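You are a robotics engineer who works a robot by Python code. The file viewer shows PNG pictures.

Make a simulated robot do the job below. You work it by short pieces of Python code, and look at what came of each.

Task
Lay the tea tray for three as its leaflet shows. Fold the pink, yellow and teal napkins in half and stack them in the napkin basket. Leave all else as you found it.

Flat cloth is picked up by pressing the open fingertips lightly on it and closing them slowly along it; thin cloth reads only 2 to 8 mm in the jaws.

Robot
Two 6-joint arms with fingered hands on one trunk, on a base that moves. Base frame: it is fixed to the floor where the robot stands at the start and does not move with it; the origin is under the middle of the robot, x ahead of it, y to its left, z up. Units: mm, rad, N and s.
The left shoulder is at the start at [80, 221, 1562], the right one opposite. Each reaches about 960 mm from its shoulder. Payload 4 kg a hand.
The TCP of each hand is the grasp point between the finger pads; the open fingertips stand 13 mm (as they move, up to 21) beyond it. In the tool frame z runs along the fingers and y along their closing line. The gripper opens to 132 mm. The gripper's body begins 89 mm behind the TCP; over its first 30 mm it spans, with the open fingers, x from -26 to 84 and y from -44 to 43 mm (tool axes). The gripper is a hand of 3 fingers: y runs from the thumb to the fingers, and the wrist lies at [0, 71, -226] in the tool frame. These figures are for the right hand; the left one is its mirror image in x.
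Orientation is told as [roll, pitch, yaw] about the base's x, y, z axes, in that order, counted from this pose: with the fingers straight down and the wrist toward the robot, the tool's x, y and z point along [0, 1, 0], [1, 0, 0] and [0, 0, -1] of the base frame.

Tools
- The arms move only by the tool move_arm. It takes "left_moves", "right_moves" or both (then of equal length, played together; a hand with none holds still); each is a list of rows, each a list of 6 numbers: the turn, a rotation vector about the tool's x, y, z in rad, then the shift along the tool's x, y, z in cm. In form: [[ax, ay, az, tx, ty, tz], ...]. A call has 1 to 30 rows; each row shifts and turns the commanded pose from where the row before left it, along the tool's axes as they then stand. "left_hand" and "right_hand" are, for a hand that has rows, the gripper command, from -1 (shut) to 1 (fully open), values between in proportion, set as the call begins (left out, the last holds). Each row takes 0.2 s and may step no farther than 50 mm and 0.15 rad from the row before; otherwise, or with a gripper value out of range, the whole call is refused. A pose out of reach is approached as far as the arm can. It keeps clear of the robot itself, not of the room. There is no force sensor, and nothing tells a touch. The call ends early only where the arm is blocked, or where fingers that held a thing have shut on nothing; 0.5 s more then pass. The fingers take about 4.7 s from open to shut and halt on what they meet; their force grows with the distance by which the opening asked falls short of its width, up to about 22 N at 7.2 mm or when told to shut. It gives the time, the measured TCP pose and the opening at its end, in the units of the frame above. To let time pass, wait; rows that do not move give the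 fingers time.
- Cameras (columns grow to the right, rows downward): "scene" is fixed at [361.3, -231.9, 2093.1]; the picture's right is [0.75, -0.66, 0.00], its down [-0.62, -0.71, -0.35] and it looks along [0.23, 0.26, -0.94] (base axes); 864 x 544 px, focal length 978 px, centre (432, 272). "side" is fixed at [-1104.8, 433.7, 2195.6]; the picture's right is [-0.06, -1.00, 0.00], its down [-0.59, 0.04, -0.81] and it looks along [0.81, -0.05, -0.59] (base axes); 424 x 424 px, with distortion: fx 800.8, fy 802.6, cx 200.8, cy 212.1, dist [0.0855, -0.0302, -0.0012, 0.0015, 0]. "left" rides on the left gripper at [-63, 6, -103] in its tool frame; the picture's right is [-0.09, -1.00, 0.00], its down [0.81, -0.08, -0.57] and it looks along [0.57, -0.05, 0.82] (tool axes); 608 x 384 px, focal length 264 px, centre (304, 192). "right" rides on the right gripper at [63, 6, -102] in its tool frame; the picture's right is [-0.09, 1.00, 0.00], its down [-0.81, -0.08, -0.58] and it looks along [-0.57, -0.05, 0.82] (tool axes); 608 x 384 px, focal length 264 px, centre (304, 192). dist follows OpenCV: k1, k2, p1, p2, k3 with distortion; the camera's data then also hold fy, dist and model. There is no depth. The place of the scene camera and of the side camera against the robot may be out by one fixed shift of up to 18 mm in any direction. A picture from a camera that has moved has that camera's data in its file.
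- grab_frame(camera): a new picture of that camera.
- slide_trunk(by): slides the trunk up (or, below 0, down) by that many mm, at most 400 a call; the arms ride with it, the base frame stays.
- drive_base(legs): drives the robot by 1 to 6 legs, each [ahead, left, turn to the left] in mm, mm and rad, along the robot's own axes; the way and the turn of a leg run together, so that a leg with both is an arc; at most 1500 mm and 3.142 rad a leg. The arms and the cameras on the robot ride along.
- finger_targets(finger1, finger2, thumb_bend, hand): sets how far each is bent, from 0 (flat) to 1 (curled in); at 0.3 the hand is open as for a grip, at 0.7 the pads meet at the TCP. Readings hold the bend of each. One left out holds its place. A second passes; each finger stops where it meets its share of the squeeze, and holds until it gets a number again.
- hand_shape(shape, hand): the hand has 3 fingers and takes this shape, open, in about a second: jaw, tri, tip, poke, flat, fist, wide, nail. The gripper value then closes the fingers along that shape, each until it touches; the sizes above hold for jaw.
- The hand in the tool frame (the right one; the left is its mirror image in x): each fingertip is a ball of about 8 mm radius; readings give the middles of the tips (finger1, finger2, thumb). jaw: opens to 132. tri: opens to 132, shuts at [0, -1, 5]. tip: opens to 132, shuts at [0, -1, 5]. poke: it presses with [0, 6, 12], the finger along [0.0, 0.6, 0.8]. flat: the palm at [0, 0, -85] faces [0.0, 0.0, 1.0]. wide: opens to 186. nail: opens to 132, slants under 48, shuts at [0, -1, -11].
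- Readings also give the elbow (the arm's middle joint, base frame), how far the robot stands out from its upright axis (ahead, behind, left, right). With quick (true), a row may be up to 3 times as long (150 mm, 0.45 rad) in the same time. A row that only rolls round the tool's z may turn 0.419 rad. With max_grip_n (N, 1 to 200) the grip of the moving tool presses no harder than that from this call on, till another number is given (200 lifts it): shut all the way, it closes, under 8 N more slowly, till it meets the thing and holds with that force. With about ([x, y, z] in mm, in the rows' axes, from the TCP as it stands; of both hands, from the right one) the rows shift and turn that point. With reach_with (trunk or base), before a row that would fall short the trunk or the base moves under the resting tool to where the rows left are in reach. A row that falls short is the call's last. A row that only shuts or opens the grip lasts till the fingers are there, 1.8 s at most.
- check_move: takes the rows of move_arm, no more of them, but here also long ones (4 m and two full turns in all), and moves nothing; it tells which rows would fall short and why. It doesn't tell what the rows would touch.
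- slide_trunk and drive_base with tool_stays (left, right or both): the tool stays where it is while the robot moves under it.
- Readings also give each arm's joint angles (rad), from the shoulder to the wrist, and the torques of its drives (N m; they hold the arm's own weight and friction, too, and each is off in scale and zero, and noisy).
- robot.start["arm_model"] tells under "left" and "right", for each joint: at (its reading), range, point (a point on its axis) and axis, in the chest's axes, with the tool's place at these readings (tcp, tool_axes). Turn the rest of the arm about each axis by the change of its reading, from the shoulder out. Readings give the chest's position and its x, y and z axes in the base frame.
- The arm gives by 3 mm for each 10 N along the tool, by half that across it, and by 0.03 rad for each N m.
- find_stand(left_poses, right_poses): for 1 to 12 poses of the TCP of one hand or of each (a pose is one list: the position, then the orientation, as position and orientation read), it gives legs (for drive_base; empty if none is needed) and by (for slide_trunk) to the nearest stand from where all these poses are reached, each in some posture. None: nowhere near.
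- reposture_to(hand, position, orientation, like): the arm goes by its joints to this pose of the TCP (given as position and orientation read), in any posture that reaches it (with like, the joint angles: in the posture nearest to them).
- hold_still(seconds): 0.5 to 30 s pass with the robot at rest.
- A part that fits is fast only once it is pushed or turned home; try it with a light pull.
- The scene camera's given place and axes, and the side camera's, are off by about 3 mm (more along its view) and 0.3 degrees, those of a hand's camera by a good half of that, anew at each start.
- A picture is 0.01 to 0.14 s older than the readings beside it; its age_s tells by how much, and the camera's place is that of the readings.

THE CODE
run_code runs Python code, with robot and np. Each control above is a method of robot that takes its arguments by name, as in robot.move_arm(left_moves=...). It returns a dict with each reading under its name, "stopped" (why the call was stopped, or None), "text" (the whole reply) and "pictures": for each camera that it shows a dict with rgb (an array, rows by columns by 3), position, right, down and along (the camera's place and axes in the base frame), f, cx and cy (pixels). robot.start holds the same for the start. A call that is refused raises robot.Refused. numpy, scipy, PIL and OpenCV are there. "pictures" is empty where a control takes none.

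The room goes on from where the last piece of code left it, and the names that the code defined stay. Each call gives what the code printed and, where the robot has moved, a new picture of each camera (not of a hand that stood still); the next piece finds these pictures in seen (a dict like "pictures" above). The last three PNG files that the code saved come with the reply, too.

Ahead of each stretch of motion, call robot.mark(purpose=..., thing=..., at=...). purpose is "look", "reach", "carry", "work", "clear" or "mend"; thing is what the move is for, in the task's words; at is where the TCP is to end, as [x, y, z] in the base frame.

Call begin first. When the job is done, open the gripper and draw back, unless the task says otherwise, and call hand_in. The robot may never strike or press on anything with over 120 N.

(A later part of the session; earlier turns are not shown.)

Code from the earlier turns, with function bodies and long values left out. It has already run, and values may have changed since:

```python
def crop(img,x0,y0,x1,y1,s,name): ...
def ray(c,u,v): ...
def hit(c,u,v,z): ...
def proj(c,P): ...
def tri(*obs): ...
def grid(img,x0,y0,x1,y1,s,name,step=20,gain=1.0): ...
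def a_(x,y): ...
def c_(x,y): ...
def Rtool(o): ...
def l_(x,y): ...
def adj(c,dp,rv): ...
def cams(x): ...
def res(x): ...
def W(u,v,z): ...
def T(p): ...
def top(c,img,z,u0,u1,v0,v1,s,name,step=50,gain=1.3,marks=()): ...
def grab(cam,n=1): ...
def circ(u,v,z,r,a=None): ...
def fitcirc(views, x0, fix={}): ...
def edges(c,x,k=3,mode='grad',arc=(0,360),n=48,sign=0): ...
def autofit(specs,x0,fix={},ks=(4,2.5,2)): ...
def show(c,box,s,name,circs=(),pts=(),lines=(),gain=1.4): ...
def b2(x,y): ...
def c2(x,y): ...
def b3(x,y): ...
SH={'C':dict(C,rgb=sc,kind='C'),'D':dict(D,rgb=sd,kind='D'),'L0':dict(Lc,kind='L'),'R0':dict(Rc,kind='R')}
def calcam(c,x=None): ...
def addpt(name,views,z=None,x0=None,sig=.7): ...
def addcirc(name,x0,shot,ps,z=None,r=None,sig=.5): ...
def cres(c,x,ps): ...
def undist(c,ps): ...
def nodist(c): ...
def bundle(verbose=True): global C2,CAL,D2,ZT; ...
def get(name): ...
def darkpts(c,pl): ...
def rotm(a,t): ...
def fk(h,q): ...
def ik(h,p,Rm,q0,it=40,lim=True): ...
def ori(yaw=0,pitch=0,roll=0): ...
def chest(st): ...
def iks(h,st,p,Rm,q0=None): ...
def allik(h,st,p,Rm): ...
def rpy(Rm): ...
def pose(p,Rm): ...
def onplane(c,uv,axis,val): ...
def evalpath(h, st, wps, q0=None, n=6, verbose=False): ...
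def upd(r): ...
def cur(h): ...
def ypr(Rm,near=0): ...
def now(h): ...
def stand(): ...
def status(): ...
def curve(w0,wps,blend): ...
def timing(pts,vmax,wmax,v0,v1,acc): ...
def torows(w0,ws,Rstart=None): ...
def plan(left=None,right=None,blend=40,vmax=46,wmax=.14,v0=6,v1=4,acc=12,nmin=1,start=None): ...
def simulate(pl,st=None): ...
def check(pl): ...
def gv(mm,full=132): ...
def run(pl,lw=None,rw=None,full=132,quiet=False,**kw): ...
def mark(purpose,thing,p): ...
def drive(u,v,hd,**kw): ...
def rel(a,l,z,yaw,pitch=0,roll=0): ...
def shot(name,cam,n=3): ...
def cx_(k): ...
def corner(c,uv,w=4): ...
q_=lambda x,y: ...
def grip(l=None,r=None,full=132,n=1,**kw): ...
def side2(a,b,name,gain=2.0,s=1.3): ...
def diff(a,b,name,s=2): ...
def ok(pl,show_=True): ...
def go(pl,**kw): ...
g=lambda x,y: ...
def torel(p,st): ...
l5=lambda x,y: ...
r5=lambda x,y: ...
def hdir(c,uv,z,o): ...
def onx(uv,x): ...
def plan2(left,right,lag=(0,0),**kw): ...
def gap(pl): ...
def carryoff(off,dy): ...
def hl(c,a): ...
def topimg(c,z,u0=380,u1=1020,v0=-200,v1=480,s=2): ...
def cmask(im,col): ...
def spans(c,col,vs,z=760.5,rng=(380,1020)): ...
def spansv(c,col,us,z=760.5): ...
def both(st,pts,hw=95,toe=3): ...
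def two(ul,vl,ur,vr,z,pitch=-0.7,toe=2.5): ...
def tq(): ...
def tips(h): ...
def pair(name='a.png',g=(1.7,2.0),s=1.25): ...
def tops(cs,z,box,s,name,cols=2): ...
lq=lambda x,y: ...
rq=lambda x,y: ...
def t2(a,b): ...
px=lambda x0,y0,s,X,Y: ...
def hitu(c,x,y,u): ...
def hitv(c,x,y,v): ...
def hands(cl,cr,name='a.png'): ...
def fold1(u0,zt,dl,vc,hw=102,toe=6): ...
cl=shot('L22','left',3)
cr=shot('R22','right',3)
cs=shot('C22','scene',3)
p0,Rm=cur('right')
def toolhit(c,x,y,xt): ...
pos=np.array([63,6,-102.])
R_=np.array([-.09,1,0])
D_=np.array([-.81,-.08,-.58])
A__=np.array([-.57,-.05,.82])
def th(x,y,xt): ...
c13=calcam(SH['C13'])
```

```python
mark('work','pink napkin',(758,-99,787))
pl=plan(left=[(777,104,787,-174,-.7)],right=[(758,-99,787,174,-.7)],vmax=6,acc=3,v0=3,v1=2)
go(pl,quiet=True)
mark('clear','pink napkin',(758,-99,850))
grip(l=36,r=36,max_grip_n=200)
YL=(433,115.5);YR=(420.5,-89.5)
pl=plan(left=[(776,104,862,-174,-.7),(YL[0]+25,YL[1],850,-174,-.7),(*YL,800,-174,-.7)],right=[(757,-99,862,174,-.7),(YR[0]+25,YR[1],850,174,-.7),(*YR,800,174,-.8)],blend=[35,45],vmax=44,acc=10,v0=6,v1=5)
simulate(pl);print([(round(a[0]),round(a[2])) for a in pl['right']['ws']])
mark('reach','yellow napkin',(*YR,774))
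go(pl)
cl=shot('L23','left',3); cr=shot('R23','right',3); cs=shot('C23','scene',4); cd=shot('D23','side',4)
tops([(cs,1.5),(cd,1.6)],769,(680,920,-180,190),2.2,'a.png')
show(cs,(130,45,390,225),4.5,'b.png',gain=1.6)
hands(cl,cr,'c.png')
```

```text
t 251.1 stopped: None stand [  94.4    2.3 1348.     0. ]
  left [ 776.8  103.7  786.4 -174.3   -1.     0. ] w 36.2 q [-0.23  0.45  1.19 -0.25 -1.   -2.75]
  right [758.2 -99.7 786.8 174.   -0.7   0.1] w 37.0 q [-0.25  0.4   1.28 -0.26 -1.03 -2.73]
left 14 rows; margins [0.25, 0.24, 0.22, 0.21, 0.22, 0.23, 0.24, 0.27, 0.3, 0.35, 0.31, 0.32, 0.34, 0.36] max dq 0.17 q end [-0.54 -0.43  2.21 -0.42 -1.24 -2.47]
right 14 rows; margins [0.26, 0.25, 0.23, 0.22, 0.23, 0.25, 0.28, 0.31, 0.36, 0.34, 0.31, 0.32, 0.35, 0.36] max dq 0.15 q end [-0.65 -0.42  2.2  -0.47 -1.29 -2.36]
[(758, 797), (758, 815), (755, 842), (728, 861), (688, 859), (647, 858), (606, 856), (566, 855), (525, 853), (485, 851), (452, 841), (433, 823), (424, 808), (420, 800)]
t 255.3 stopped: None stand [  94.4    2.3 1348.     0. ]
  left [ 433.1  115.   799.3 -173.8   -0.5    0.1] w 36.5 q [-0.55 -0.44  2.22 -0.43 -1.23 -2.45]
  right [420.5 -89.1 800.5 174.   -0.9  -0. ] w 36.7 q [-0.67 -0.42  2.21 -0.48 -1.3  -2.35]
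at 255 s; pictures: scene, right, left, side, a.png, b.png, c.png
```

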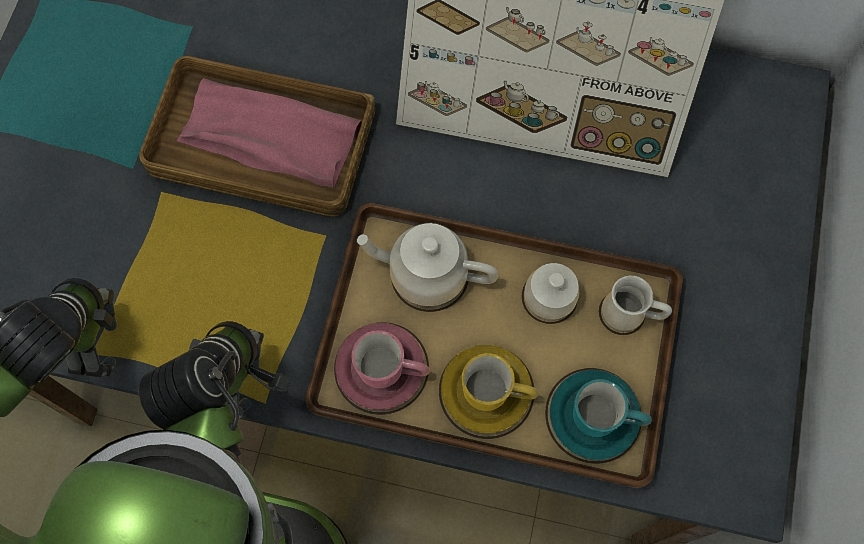

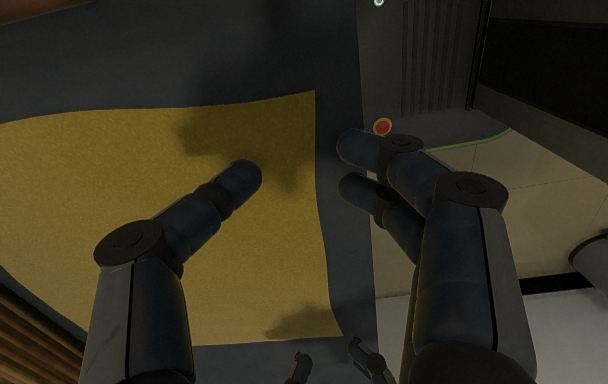

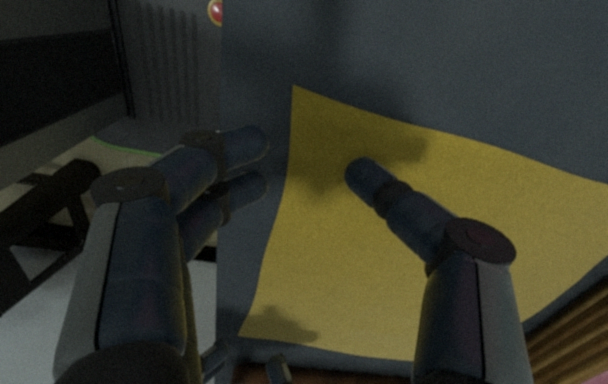

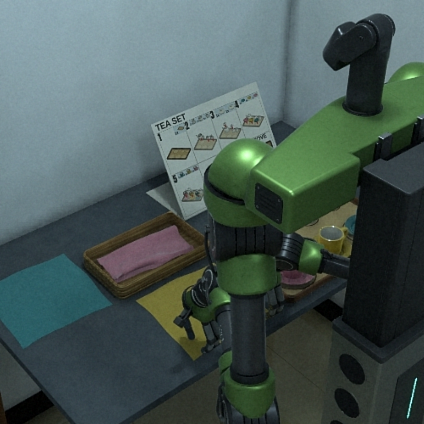

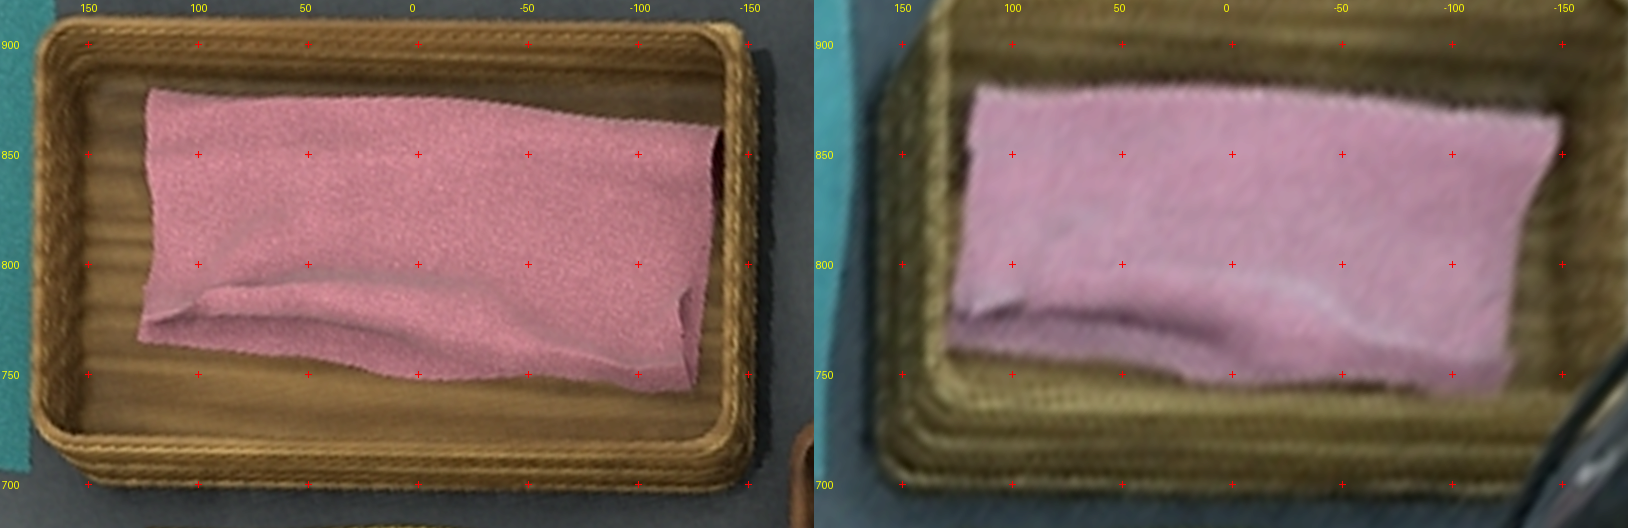

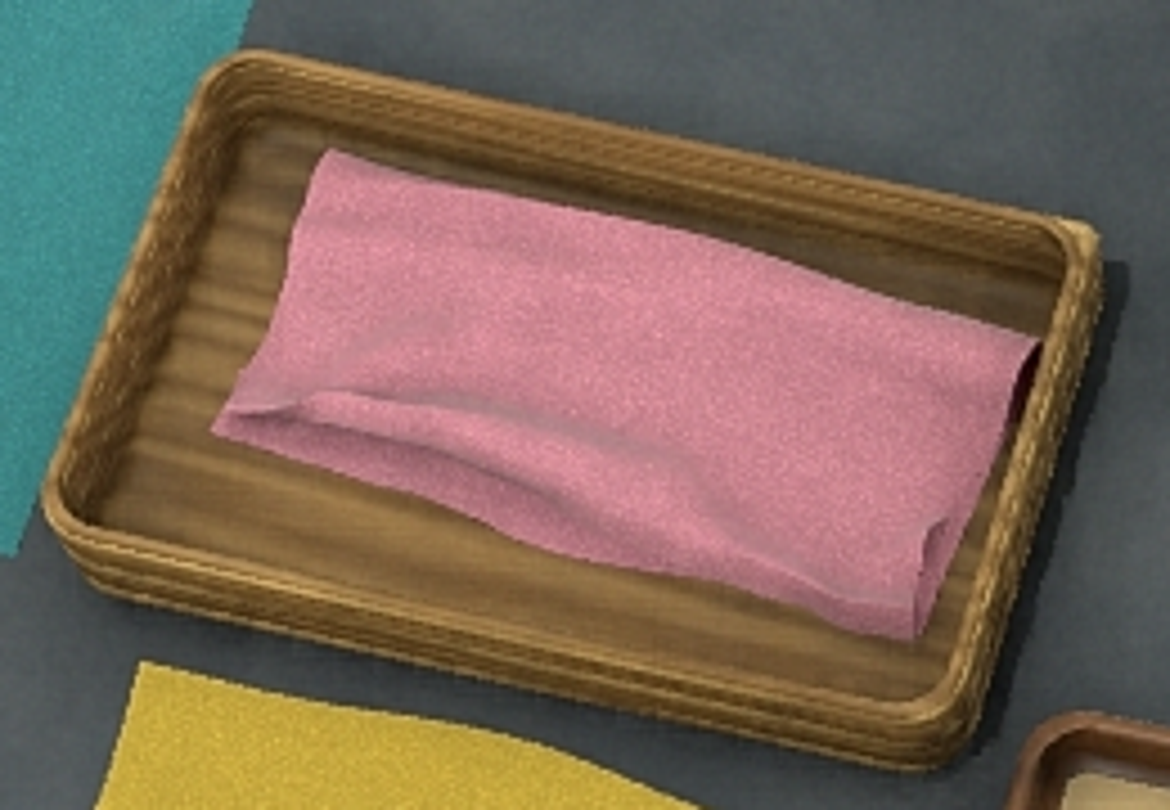

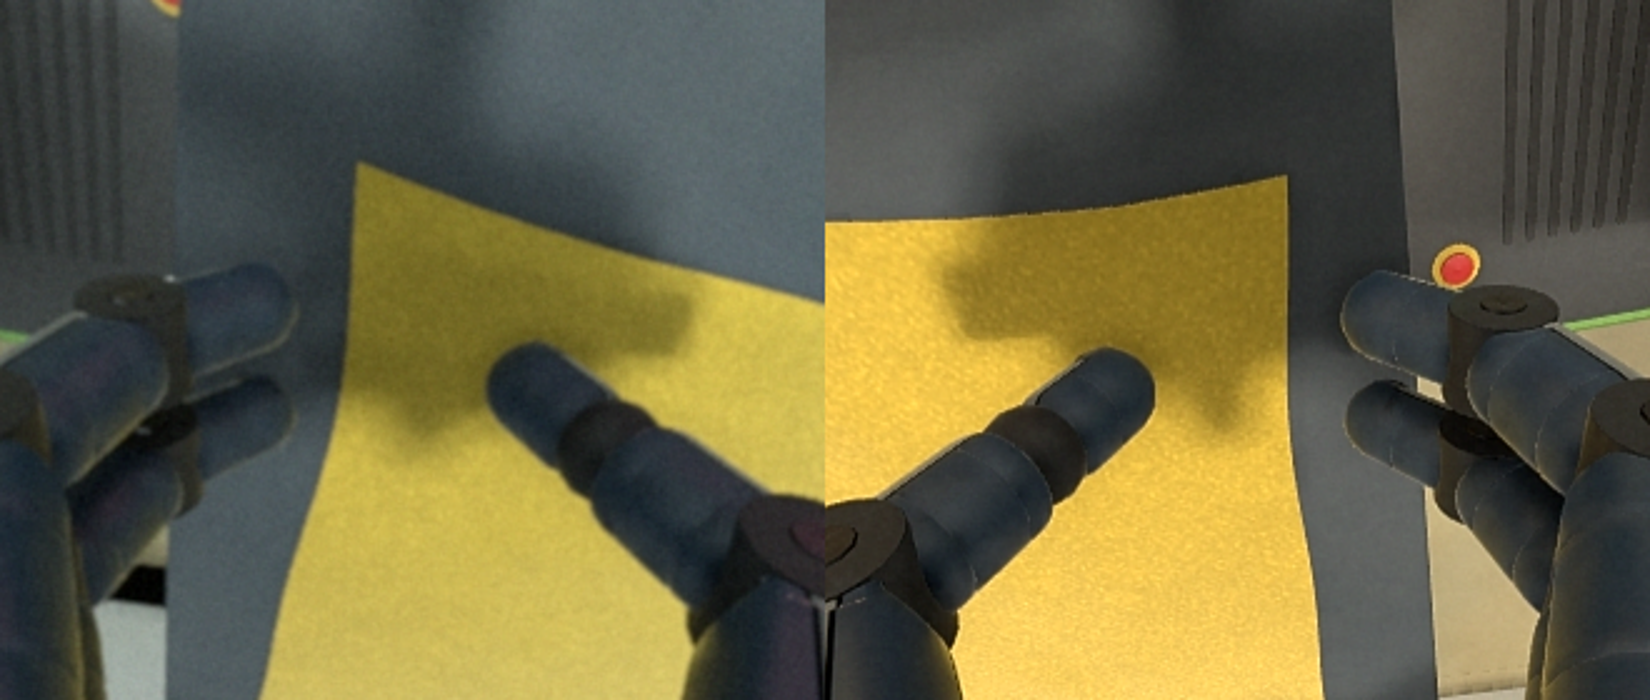

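```python
print('edge L',T(hit(cl,287,165,762)).round(1),'corner',T(hit(cl,293,85,762)).round(1),'edge R',T(hit(cr,315,165,762)).round(1),'corner',T(hit(cr,315,90,762)).round(1))
t0=tq()
mark('reach','yellow napkin',(*YR,774))
pl=plan(left=[(*YL,773.5,-174,-.7)],right=[(*YR,773.6,174,-.8)],vmax=12,acc=4,v0=5,v1=1.5)
go(pl);print(t0,tq(),tips('left'),tips('right'))
def pinch():
    rows=[[0,0,0,0,-.2,0]]*8
    r=upd(robot.move_arm(left_moves=rows,right_moves=rows,left_hand=-1,right_hand=-1,max_grip_n=7));status()
    print(tq(),tips('left'),tips('right'))
zz=[tips(h)[2][2] for h in('left','right')]
if max(zz)<771.3:
    mark('reach','yellow napkin',(YR[0]+16,YR[1],774))
    pinch()
cl=shot('L24','left',4); cr=shot('R24','right',4)
hands(cl,cr)
```

```text
edge L [425.4  98.1 762. ] corner [420.9 144.  762. ] edge R [413.1 -72.7 762. ] corner [ 405.6 -116.7  762. ]
t 256.6 stopped: None stand [  94.4    2.3 1348.2    0. ]
  left [ 433.2  115.5  774.7 -174.2   -0.7    0. ] w 36.5 q [-0.55 -0.44  2.15 -0.43 -1.16 -2.43]
  right [420.5 -89.7 774.7 174.   -0.7  -0. ] w 36.7 q [-0.67 -0.43  2.14 -0.49 -1.23 -2.31]
{'left': [0.2, 0.9, 9.1, -0.2, 0.4, -0.0], 'right': [-0.5, 2.9, 9.3, -0.2, 0.5, -0.2]} {'left': [-0.3, -0.9, 8.0, -0.1, 0.4, 0.1], 'right': [0.1, 2.4, 8.4, -0.0, 0.6, -0.2]} [[405.8 125.  770.2]
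 [408.7 100.5 770.4]
 [459.3 118.4 771.1]] [[393.5 -99.1 770.4]
 [395.1 -75.3 769.9]
 [447.1 -92.8 770.1]]
t 258.8 stopped: None stand [  94.3    2.2 1348.2    0. ]
  left [ 448.4  117.   776.5 -174.1   -0.9    0.1] w 0.0 q [-0.5  -0.4   2.13 -0.4  -1.17 -2.48]
  right [437.1 -91.5 775.7 174.   -0.6  -0.1] w 0.0 q [-0.62 -0.4   2.12 -0.47 -1.21 -2.36]
{'left': [0.0, 0.0, 6.2, -0.2, 0.6, 0.0], 'right': [-1.0, 1.2, 7.2, 0.4, 0.0, -0.2]} [[440.1 128.6 769.9]
 [445.6 104.8 769.1]
 [457.3 117.6 771.4]] [[ 432.  -103.1  770. ]
 [ 437.1  -79.5  770.9]
 [ 445.6  -92.8  770.8]]
at 259 s; pictures: scene, right, left, side, a.png
```

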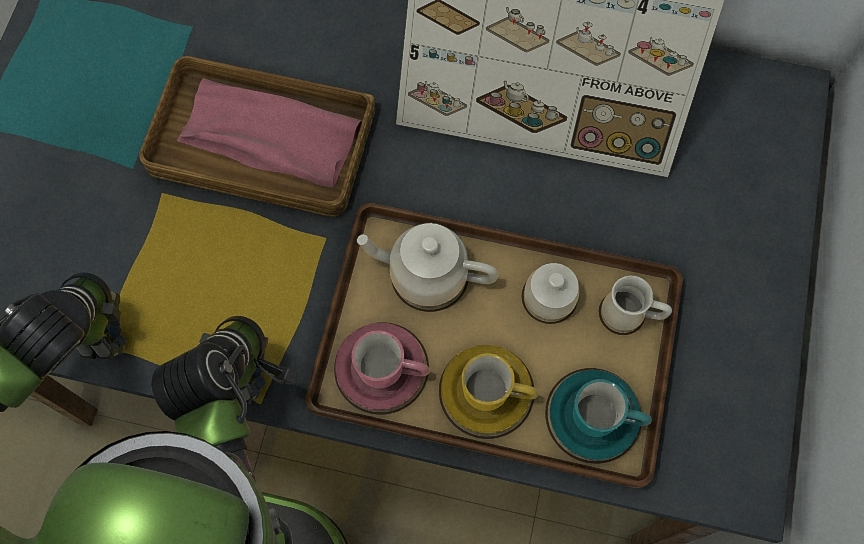

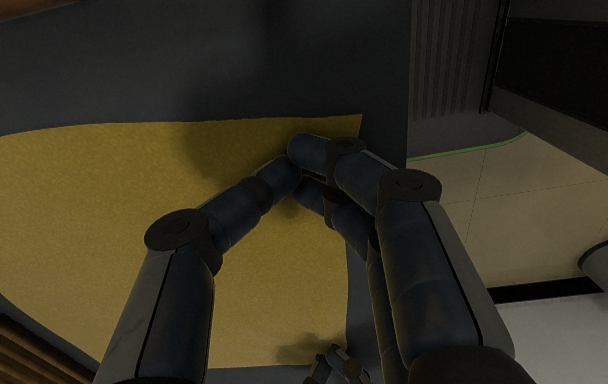

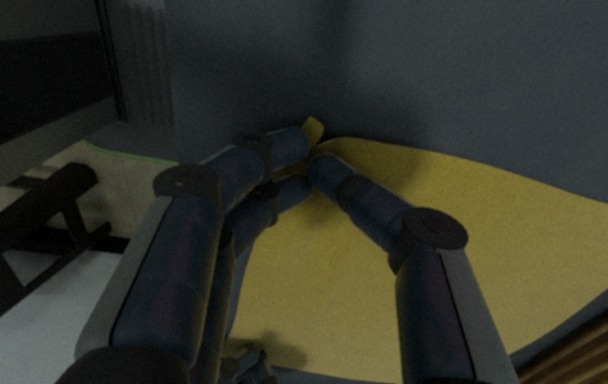

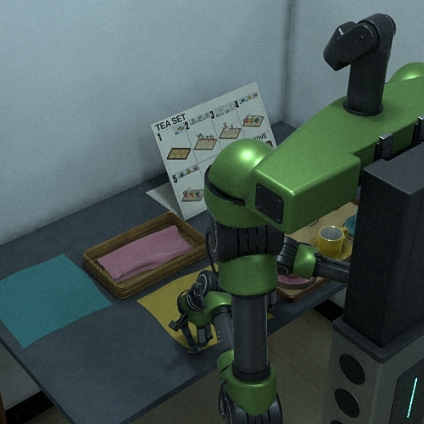

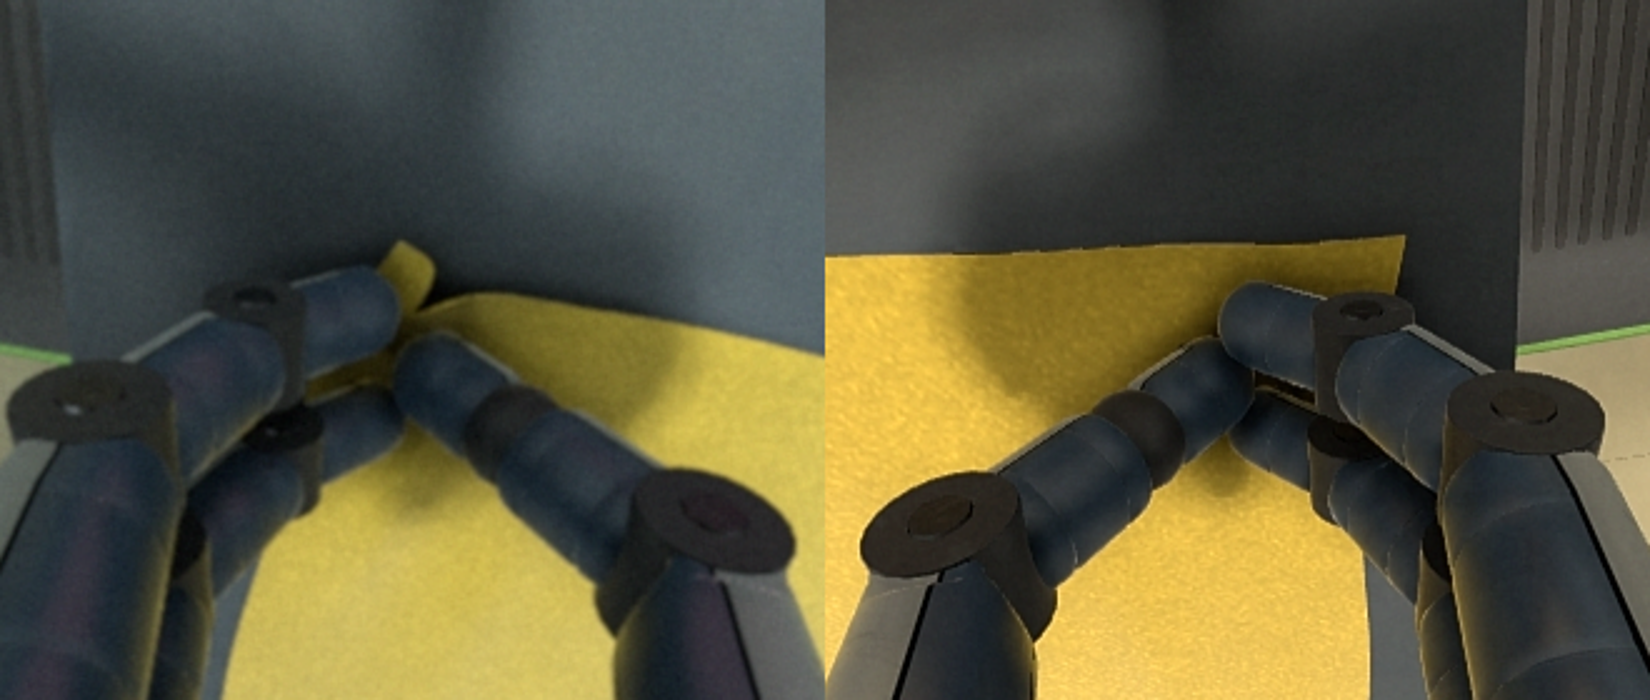

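```python
mark('mend','yellow napkin',(*YR,783))
pl=plan(left=[(449,117,792,-174,-.7)],right=[(435,-91,788,174,0),(421,-89.5,786,174,1.9)],blend=5,vmax=8,acc=3,v0=4,v1=3,nmin=6)
r=run(pl,rw=36)
print(tips('left'),tips('right'),tq())
cl=shot('L25','left',4); cr=shot('R25','right',4)
hands(cl,cr)
```

```text
t 260.5 stopped: None stand [  94.4    2.3 1348.     0. ]
  left [ 450.1  117.3  788.7 -174.2   -0.8    0. ] w 0.0 q [-0.5  -0.4   2.16 -0.4  -1.2  -2.5 ]
  right [420.6 -89.5 784.1 174.    1.7   0.1] w 35.4 q [-0.7  -0.45  2.17 -0.53 -1.22 -2.28]
[[446.1 129.2 783.8]
 [448.8 105.1 783.5]
 [455.2 118.1 785.3]] [[393.3 -98.9 778.3]
 [395.7 -75.2 776.9]
 [446.6 -92.5 780.9]] {'left': [0.7, 1.3, 9.2, -0.2, 0.4, -0.0], 'right': [-0.5, 1.8, 10.4, -0.2, 0.7, -0.2]}
at 261 s; pictures: scene, right, left, side, a.png
```

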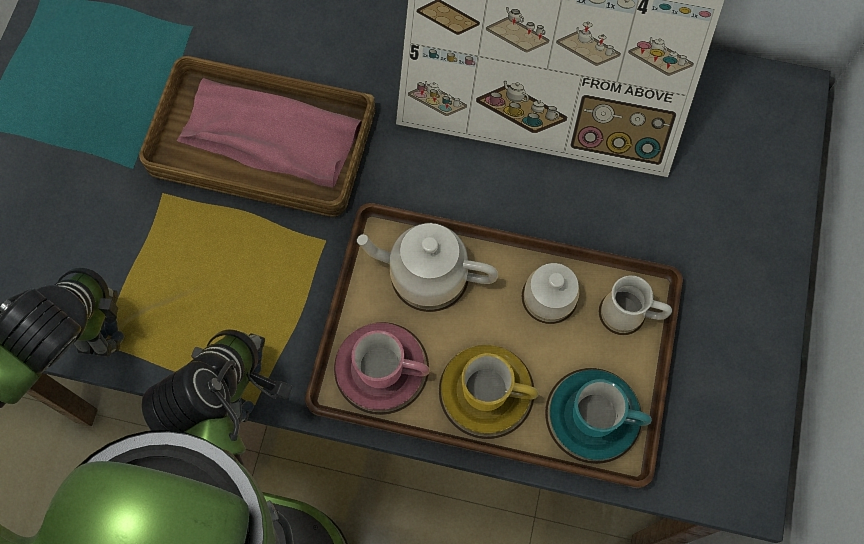

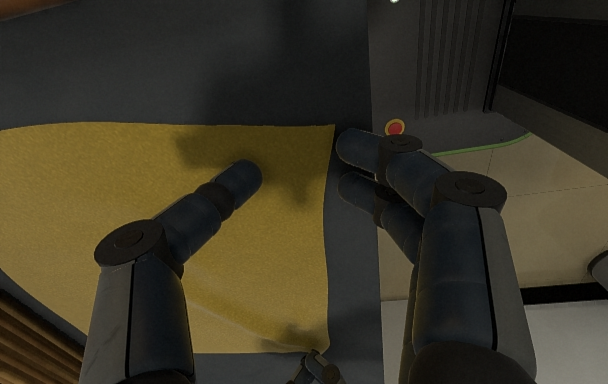

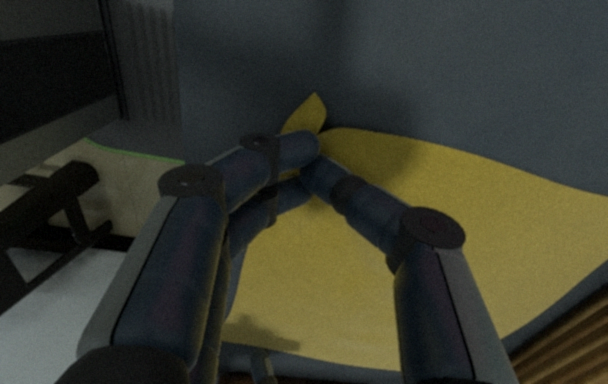

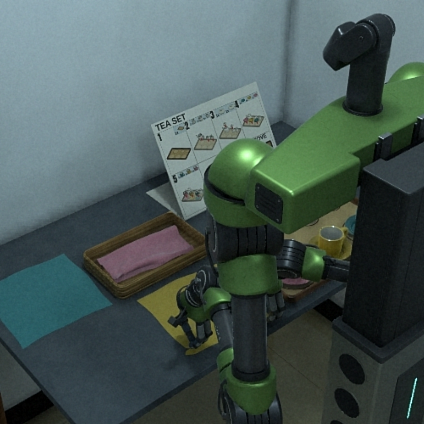

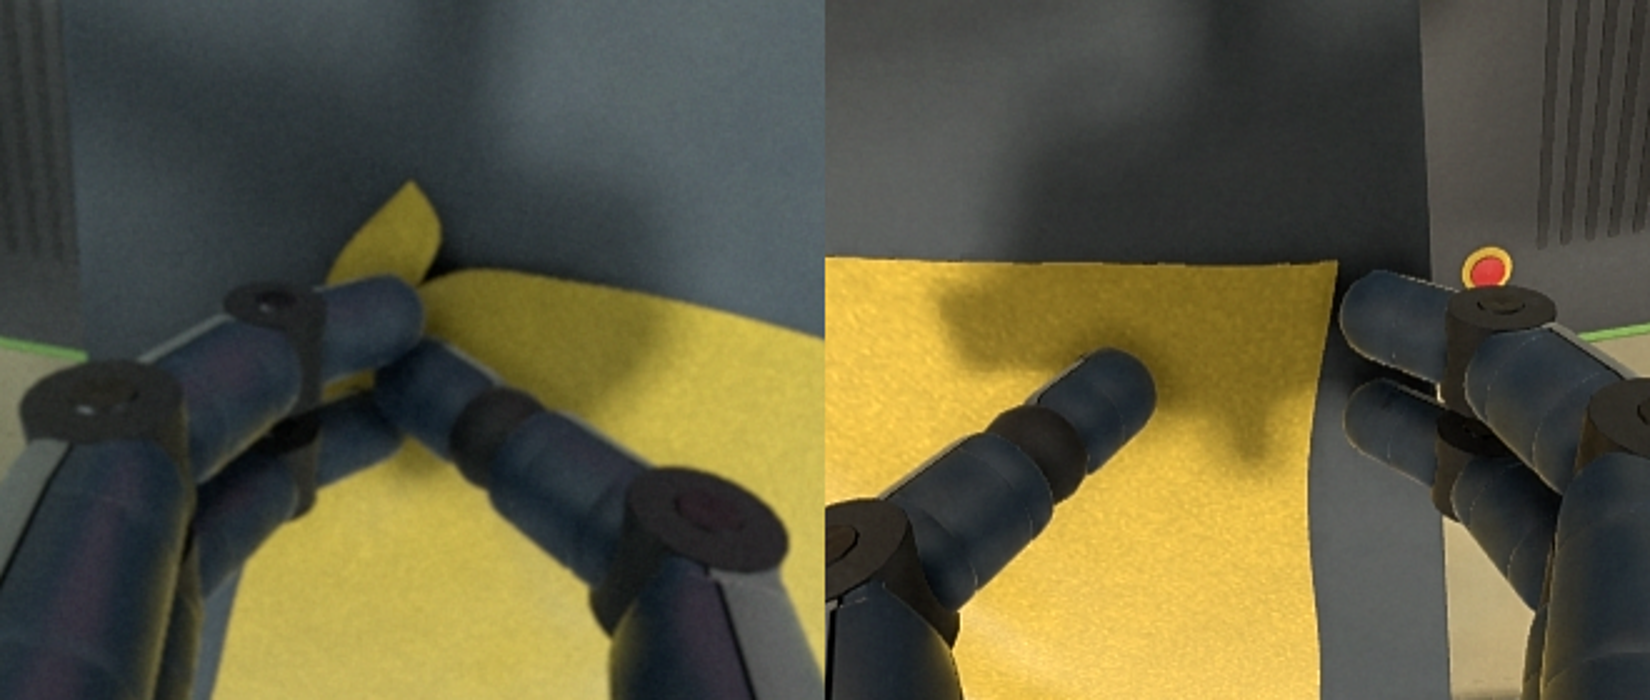

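```python
mark('mend','yellow napkin',(*YL,786))
pl=plan(left=[(434,113,788,-174,1.9)],vmax=6,acc=3,v0=3,v1=3,nmin=5)
r=run(pl,lw=36)
print(tips('left'),tips('right'),tq())
cl=shot('L26','left',4); cr=shot('R26','right',4); cs=shot('C26','scene',3)
hands(cl,cr)
tops([(cl,1.7),(cr,2.1)],762,(380,520,-150,170),2.6,'b.png')
```

```text
t 262.0 stopped: None stand [  94.4    2.3 1348.     0. ]
  left [ 433.9  113.   787.9 -173.8    2.2   -0.2] w 35.1 q [-0.58 -0.46  2.19 -0.48 -1.16 -2.38]
  right [420.6 -89.3 784.1 174.    1.7   0.1] w 35.4 q [-0.7  -0.45  2.17 -0.53 -1.22 -2.28]
[[407.1 122.3 780.6]
 [409.7  98.3 781. ]
 [460.2 115.4 785.2]] [[393.4 -98.7 778.3]
 [395.7 -75.  776.9]
 [446.7 -92.3 780.9]] {'left': [-0.4, -0.8, 9.5, -0.3, 0.5, 0.0], 'right': [-0.0, 2.0, 9.7, -0.2, 0.6, -0.3]}
at 262 s; pictures: scene, left, side, a.png, b.png
```

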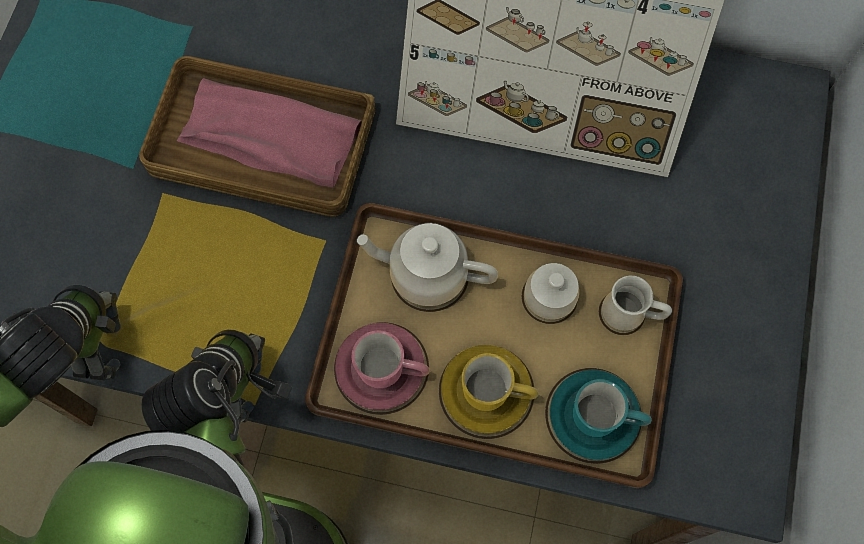

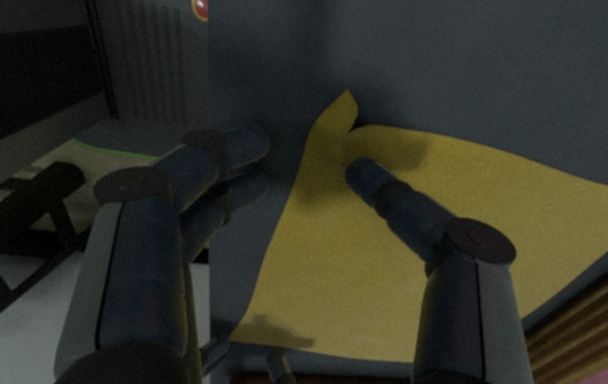

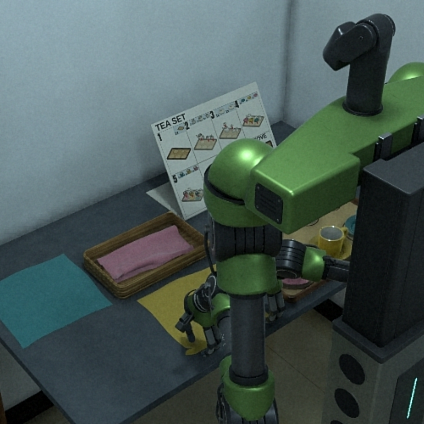

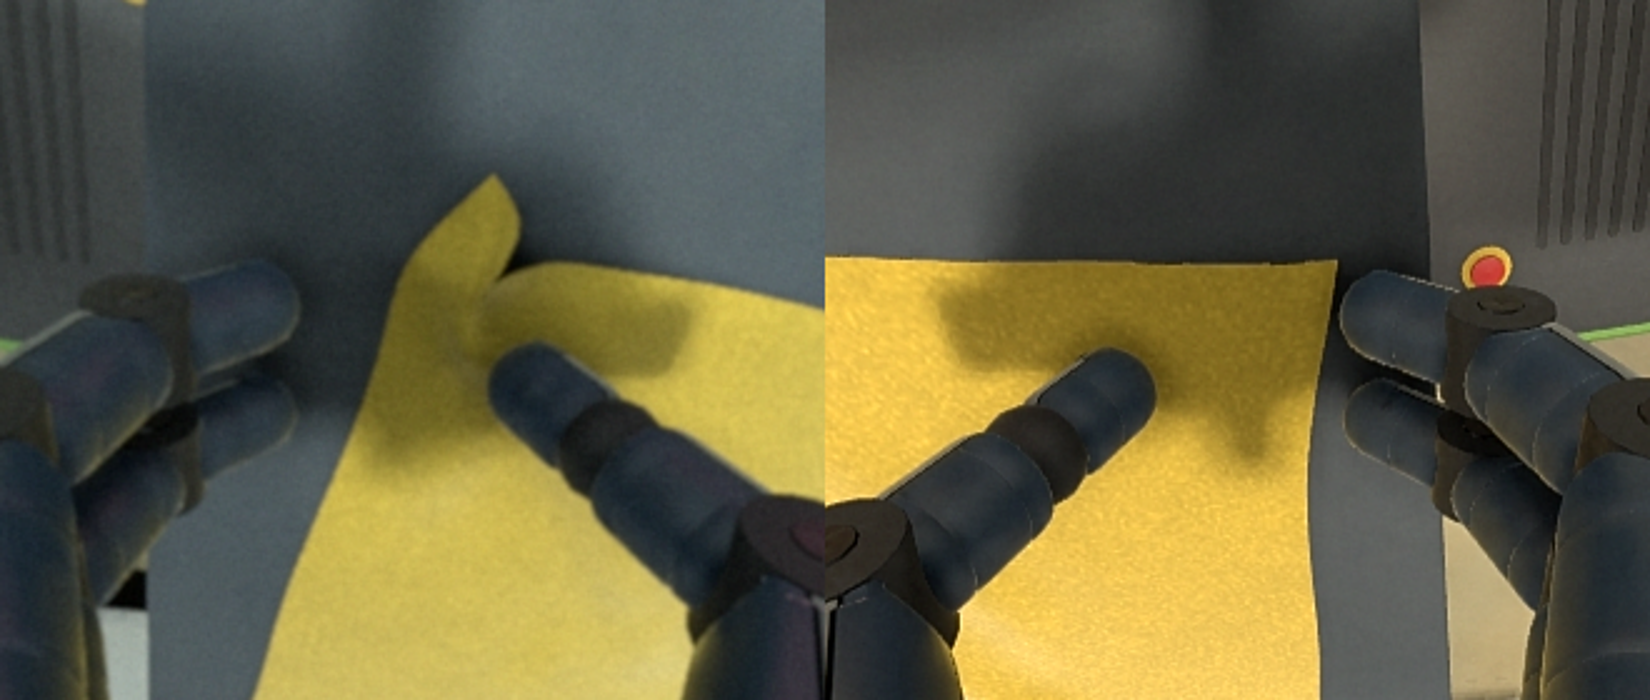

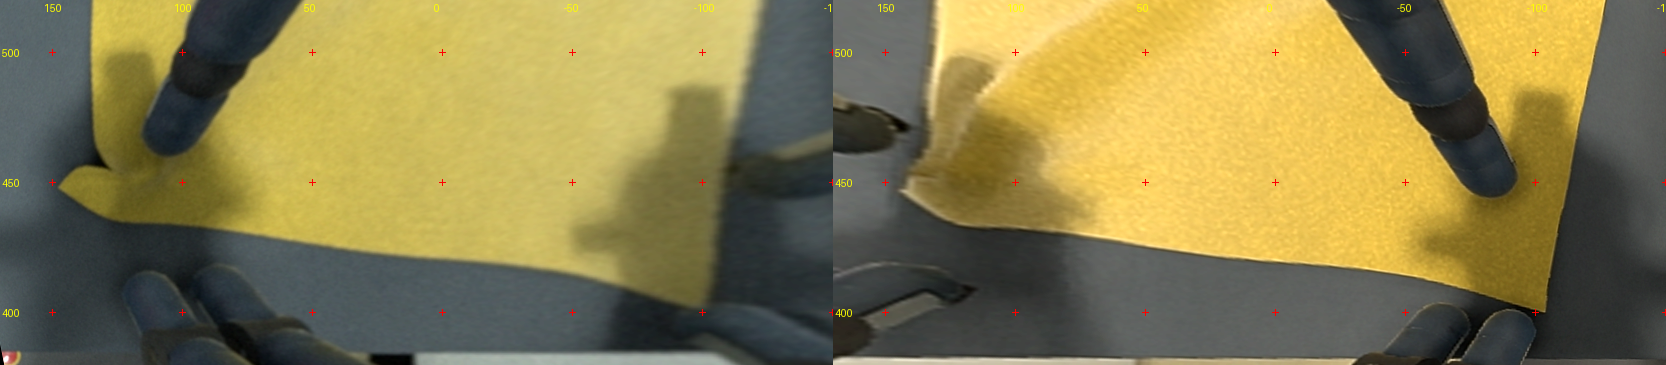

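```python
YL=(451,104);YR=(423,-83)
t0=tq()
mark('mend','yellow napkin',(*YR,773))
pl=plan(left=[(*YL,784,-174,.7),(*YL,772.6,-174,.7)],right=[(*YR,781,170,.9),(*YR,772.6,170,.9)],blend=5,vmax=8,acc=3,v0=4,v1=1.5)
go(pl);print(t0,tq(),tips('left'),tips('right'))
cl=shot('L27','left',4); cr=shot('R27','right',4)
hands(cl,cr)
```

```text
t 263.5 stopped: None stand [  94.3    2.2 1348.2    0. ]
  left [ 450.3  103.8  775.  -173.8    0.4   -0.1] w 35.6 q [-0.56 -0.39  2.11 -0.45 -1.17 -2.41]
  right [422.6 -83.1 774.2 170.1   0.8  -0. ] w 36.2 q [-0.72 -0.42  2.12 -0.56 -1.26 -2.2 ]
{'left': [-0.4, -0.8, 9.5, -0.3, 0.5, 0.0], 'right': [-0.0, 2.0, 9.7, -0.2, 0.6, -0.3]} {'left': [0.8, -0.4, 7.5, -0.2, 0.2, -0.1], 'right': [0.4, 1.9, 7.5, -0.0, 0.4, -0.3]} [[423.8 112.7 769.4]
 [425.9  89.4 770.1]
 [476.6 106.2 771.5]] [[395.6 -90.9 768.5]
 [399.7 -67.  768.7]
 [448.3 -87.8 770.6]]
at 264 s; pictures: scene, right, left, side, a.png
```

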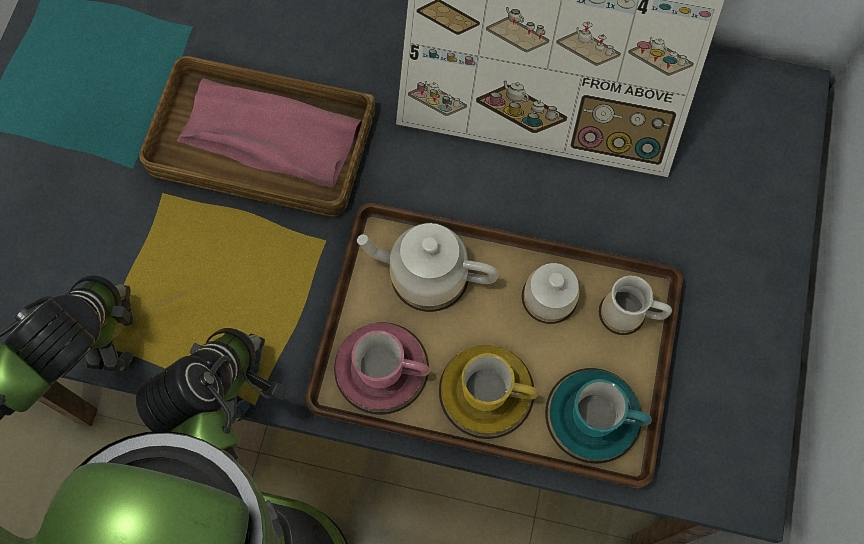

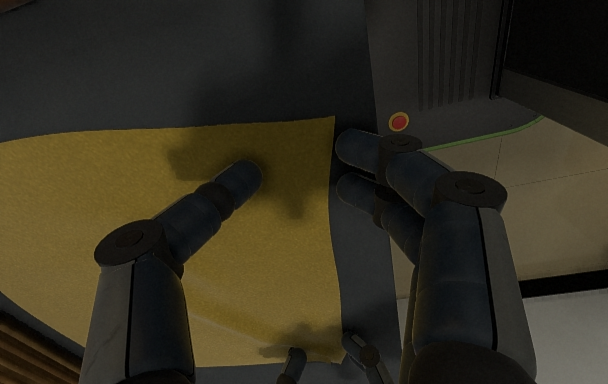

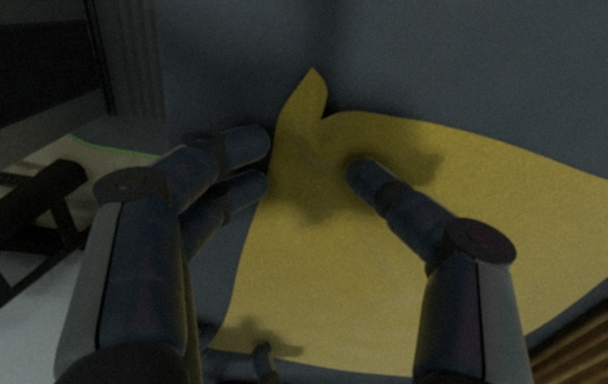

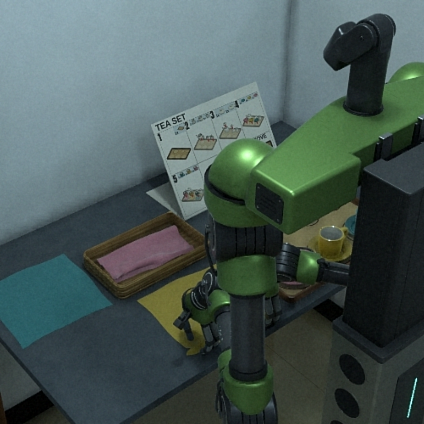

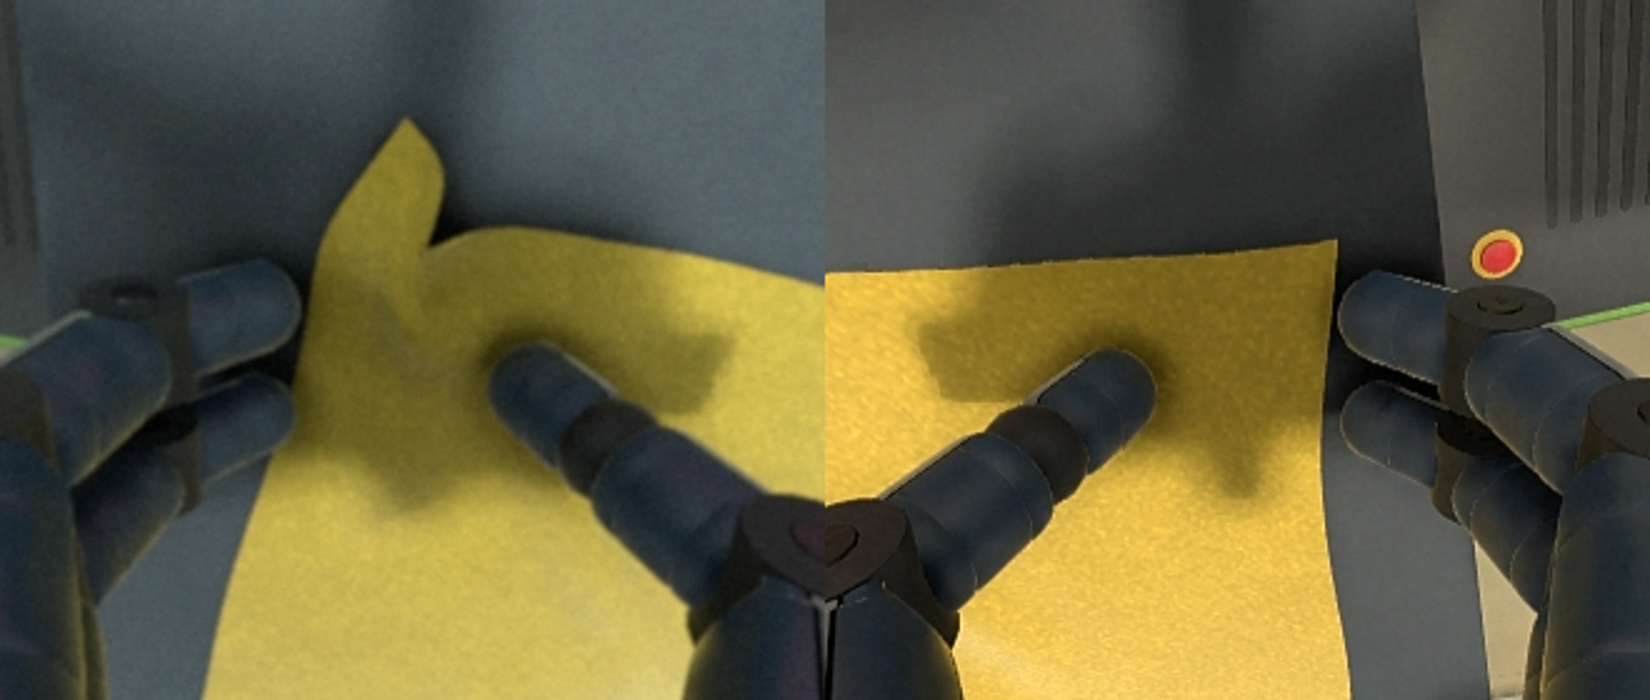

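```python
mark('mend','yellow napkin',(YR[0]+16,YR[1],773))
rows=[[0,0,0,0,-.125,0]]*12
r=upd(robot.move_arm(left_moves=rows,right_moves=rows,left_hand=-1,right_hand=-1,max_grip_n=5));status()
print(tq(),tips('left'),tips('right'))
cl=shot('L28','left',4); cr=shot('R28','right',4)
hands(cl,cr)
```

```text
t 266.3 stopped: None stand [  94.4    2.2 1348.1    0. ]
  left [ 463.6  105.3  775.6 -173.8    0.5   -0.1] w 0.0 q [-0.53 -0.36  2.09 -0.43 -1.16 -2.45]
  right [435.6 -85.  773.8 170.2   0.8  -0.1] w 4.1 q [-0.68 -0.39  2.1  -0.54 -1.25 -2.24]
{'left': [1.6, 1.9, 7.6, -0.8, 0.8, -0.1], 'right': [1.4, 3.4, 8.0, -0.3, 0.8, -0.4]} [[448.9 115.8 769.3]
 [451.9  92.1 770.4]
 [465.7 105.6 772.3]] [[421.6 -94.9 768.8]
 [420.5 -70.6 769. ]
 [436.9 -85.2 771.6]]
at 266 s; pictures: scene, right, left, side, a.png
```

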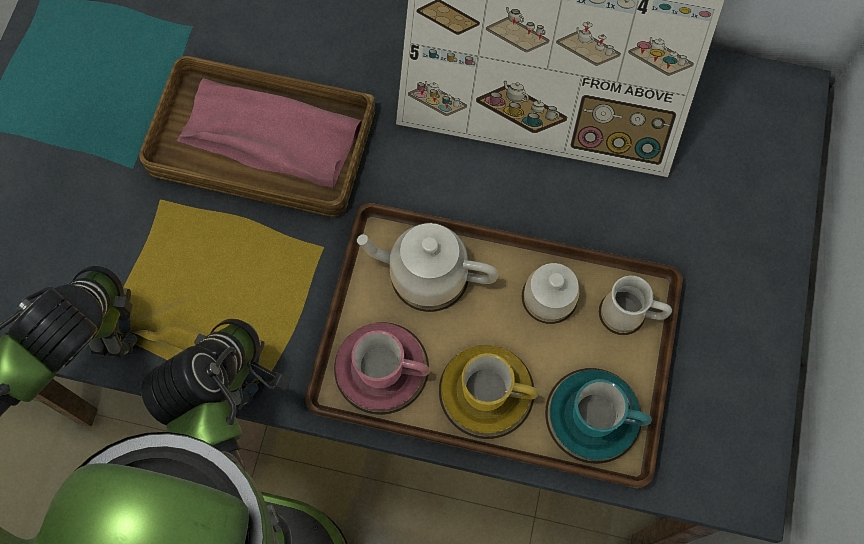

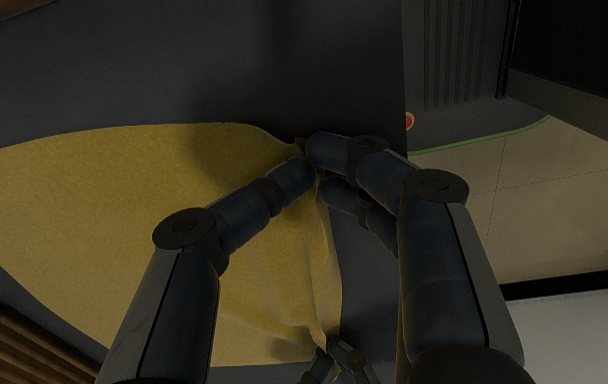

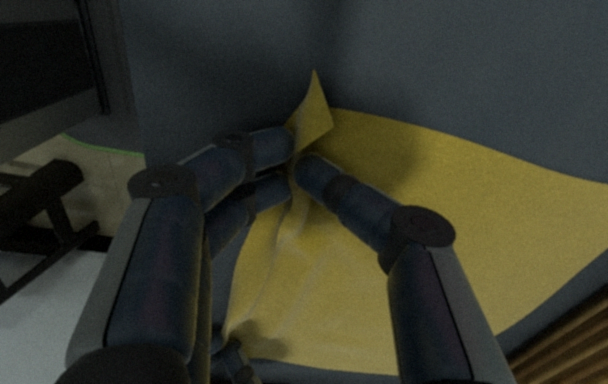

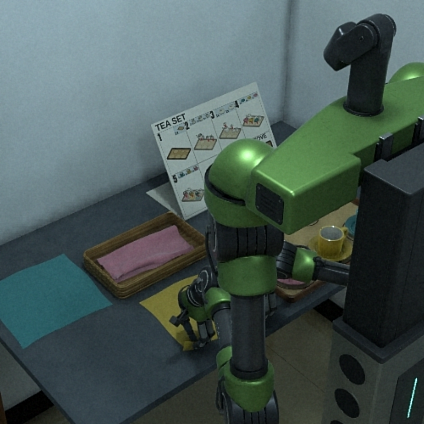

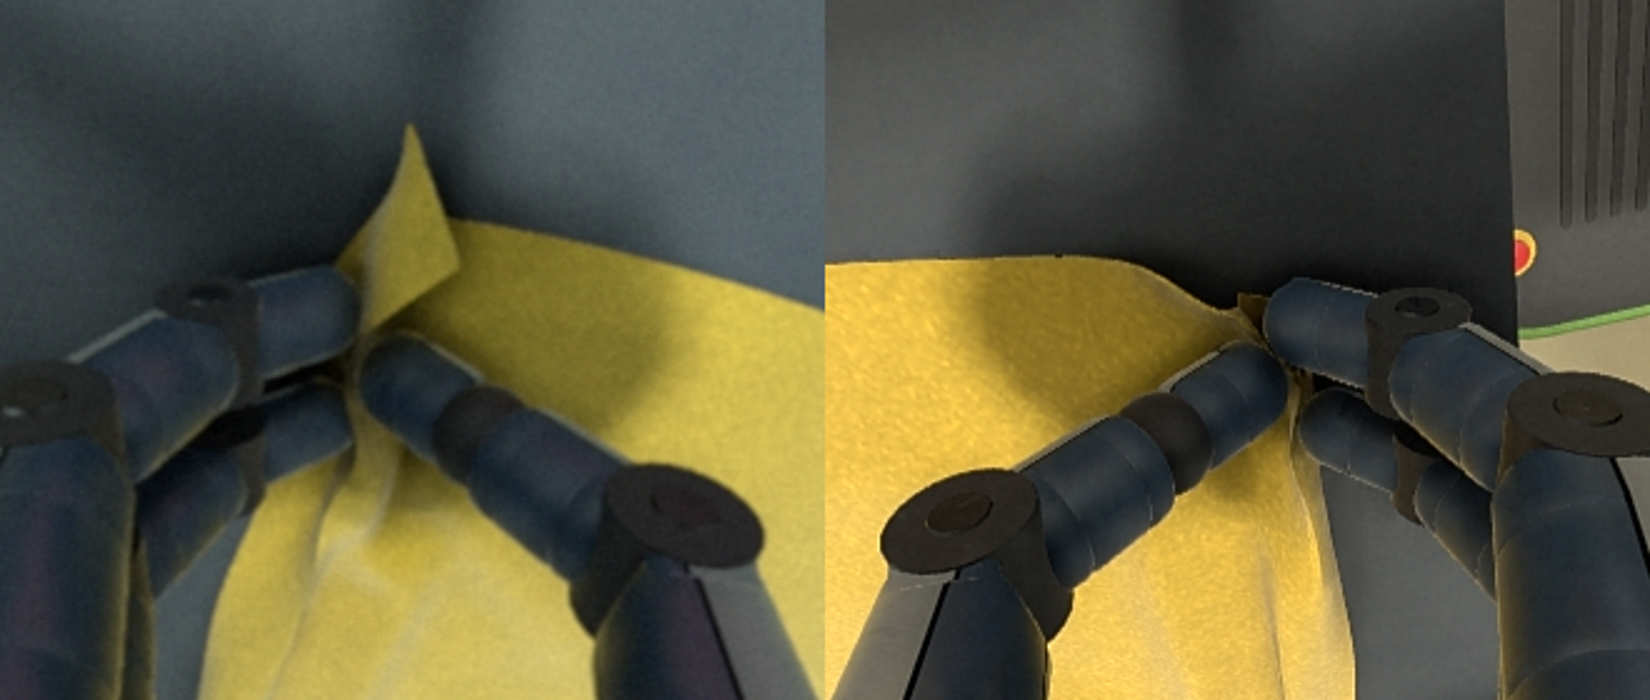

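```python
mark('carry','yellow napkin',(470,-86,845))
pl=plan(left=[(464,105,797,-174,0),(490,108,846,-174,-.7)],right=[(437,-85,795,171,0),(472,-87,846,173,-.7)],blend=15,vmax=18,acc=3,v0=3,v1=6)
r=run(pl,lw=0,rw=0,max_grip_n=7)
print(tips('left'),tips('right'))
cl=shot('L29','left',4); cr=shot('R29','right',4)
hands(cl,cr)
```

```text
t 268.4 stopped: None stand [  94.3    2.2 1348.     0. ]
  left [ 491.6  108.1  843.6 -174.4   -0.6    0.1] w 0.0 q [-0.46 -0.26  2.22 -0.35 -1.36 -2.62]
  right [473.1 -87.4 844.7 172.8  -0.9   0. ] w 0.8 q [-0.56 -0.27  2.23 -0.42 -1.41 -2.51]
[[479.1 119.6 837.8]
 [479.7  95.  838.6]
 [493.7 108.3 840.3]] [[459.4 -97.8 840.1]
 [459.5 -73.5 841.4]
 [473.9 -87.1 842. ]]
at 268 s; pictures: scene, right, left, side, a.png
```

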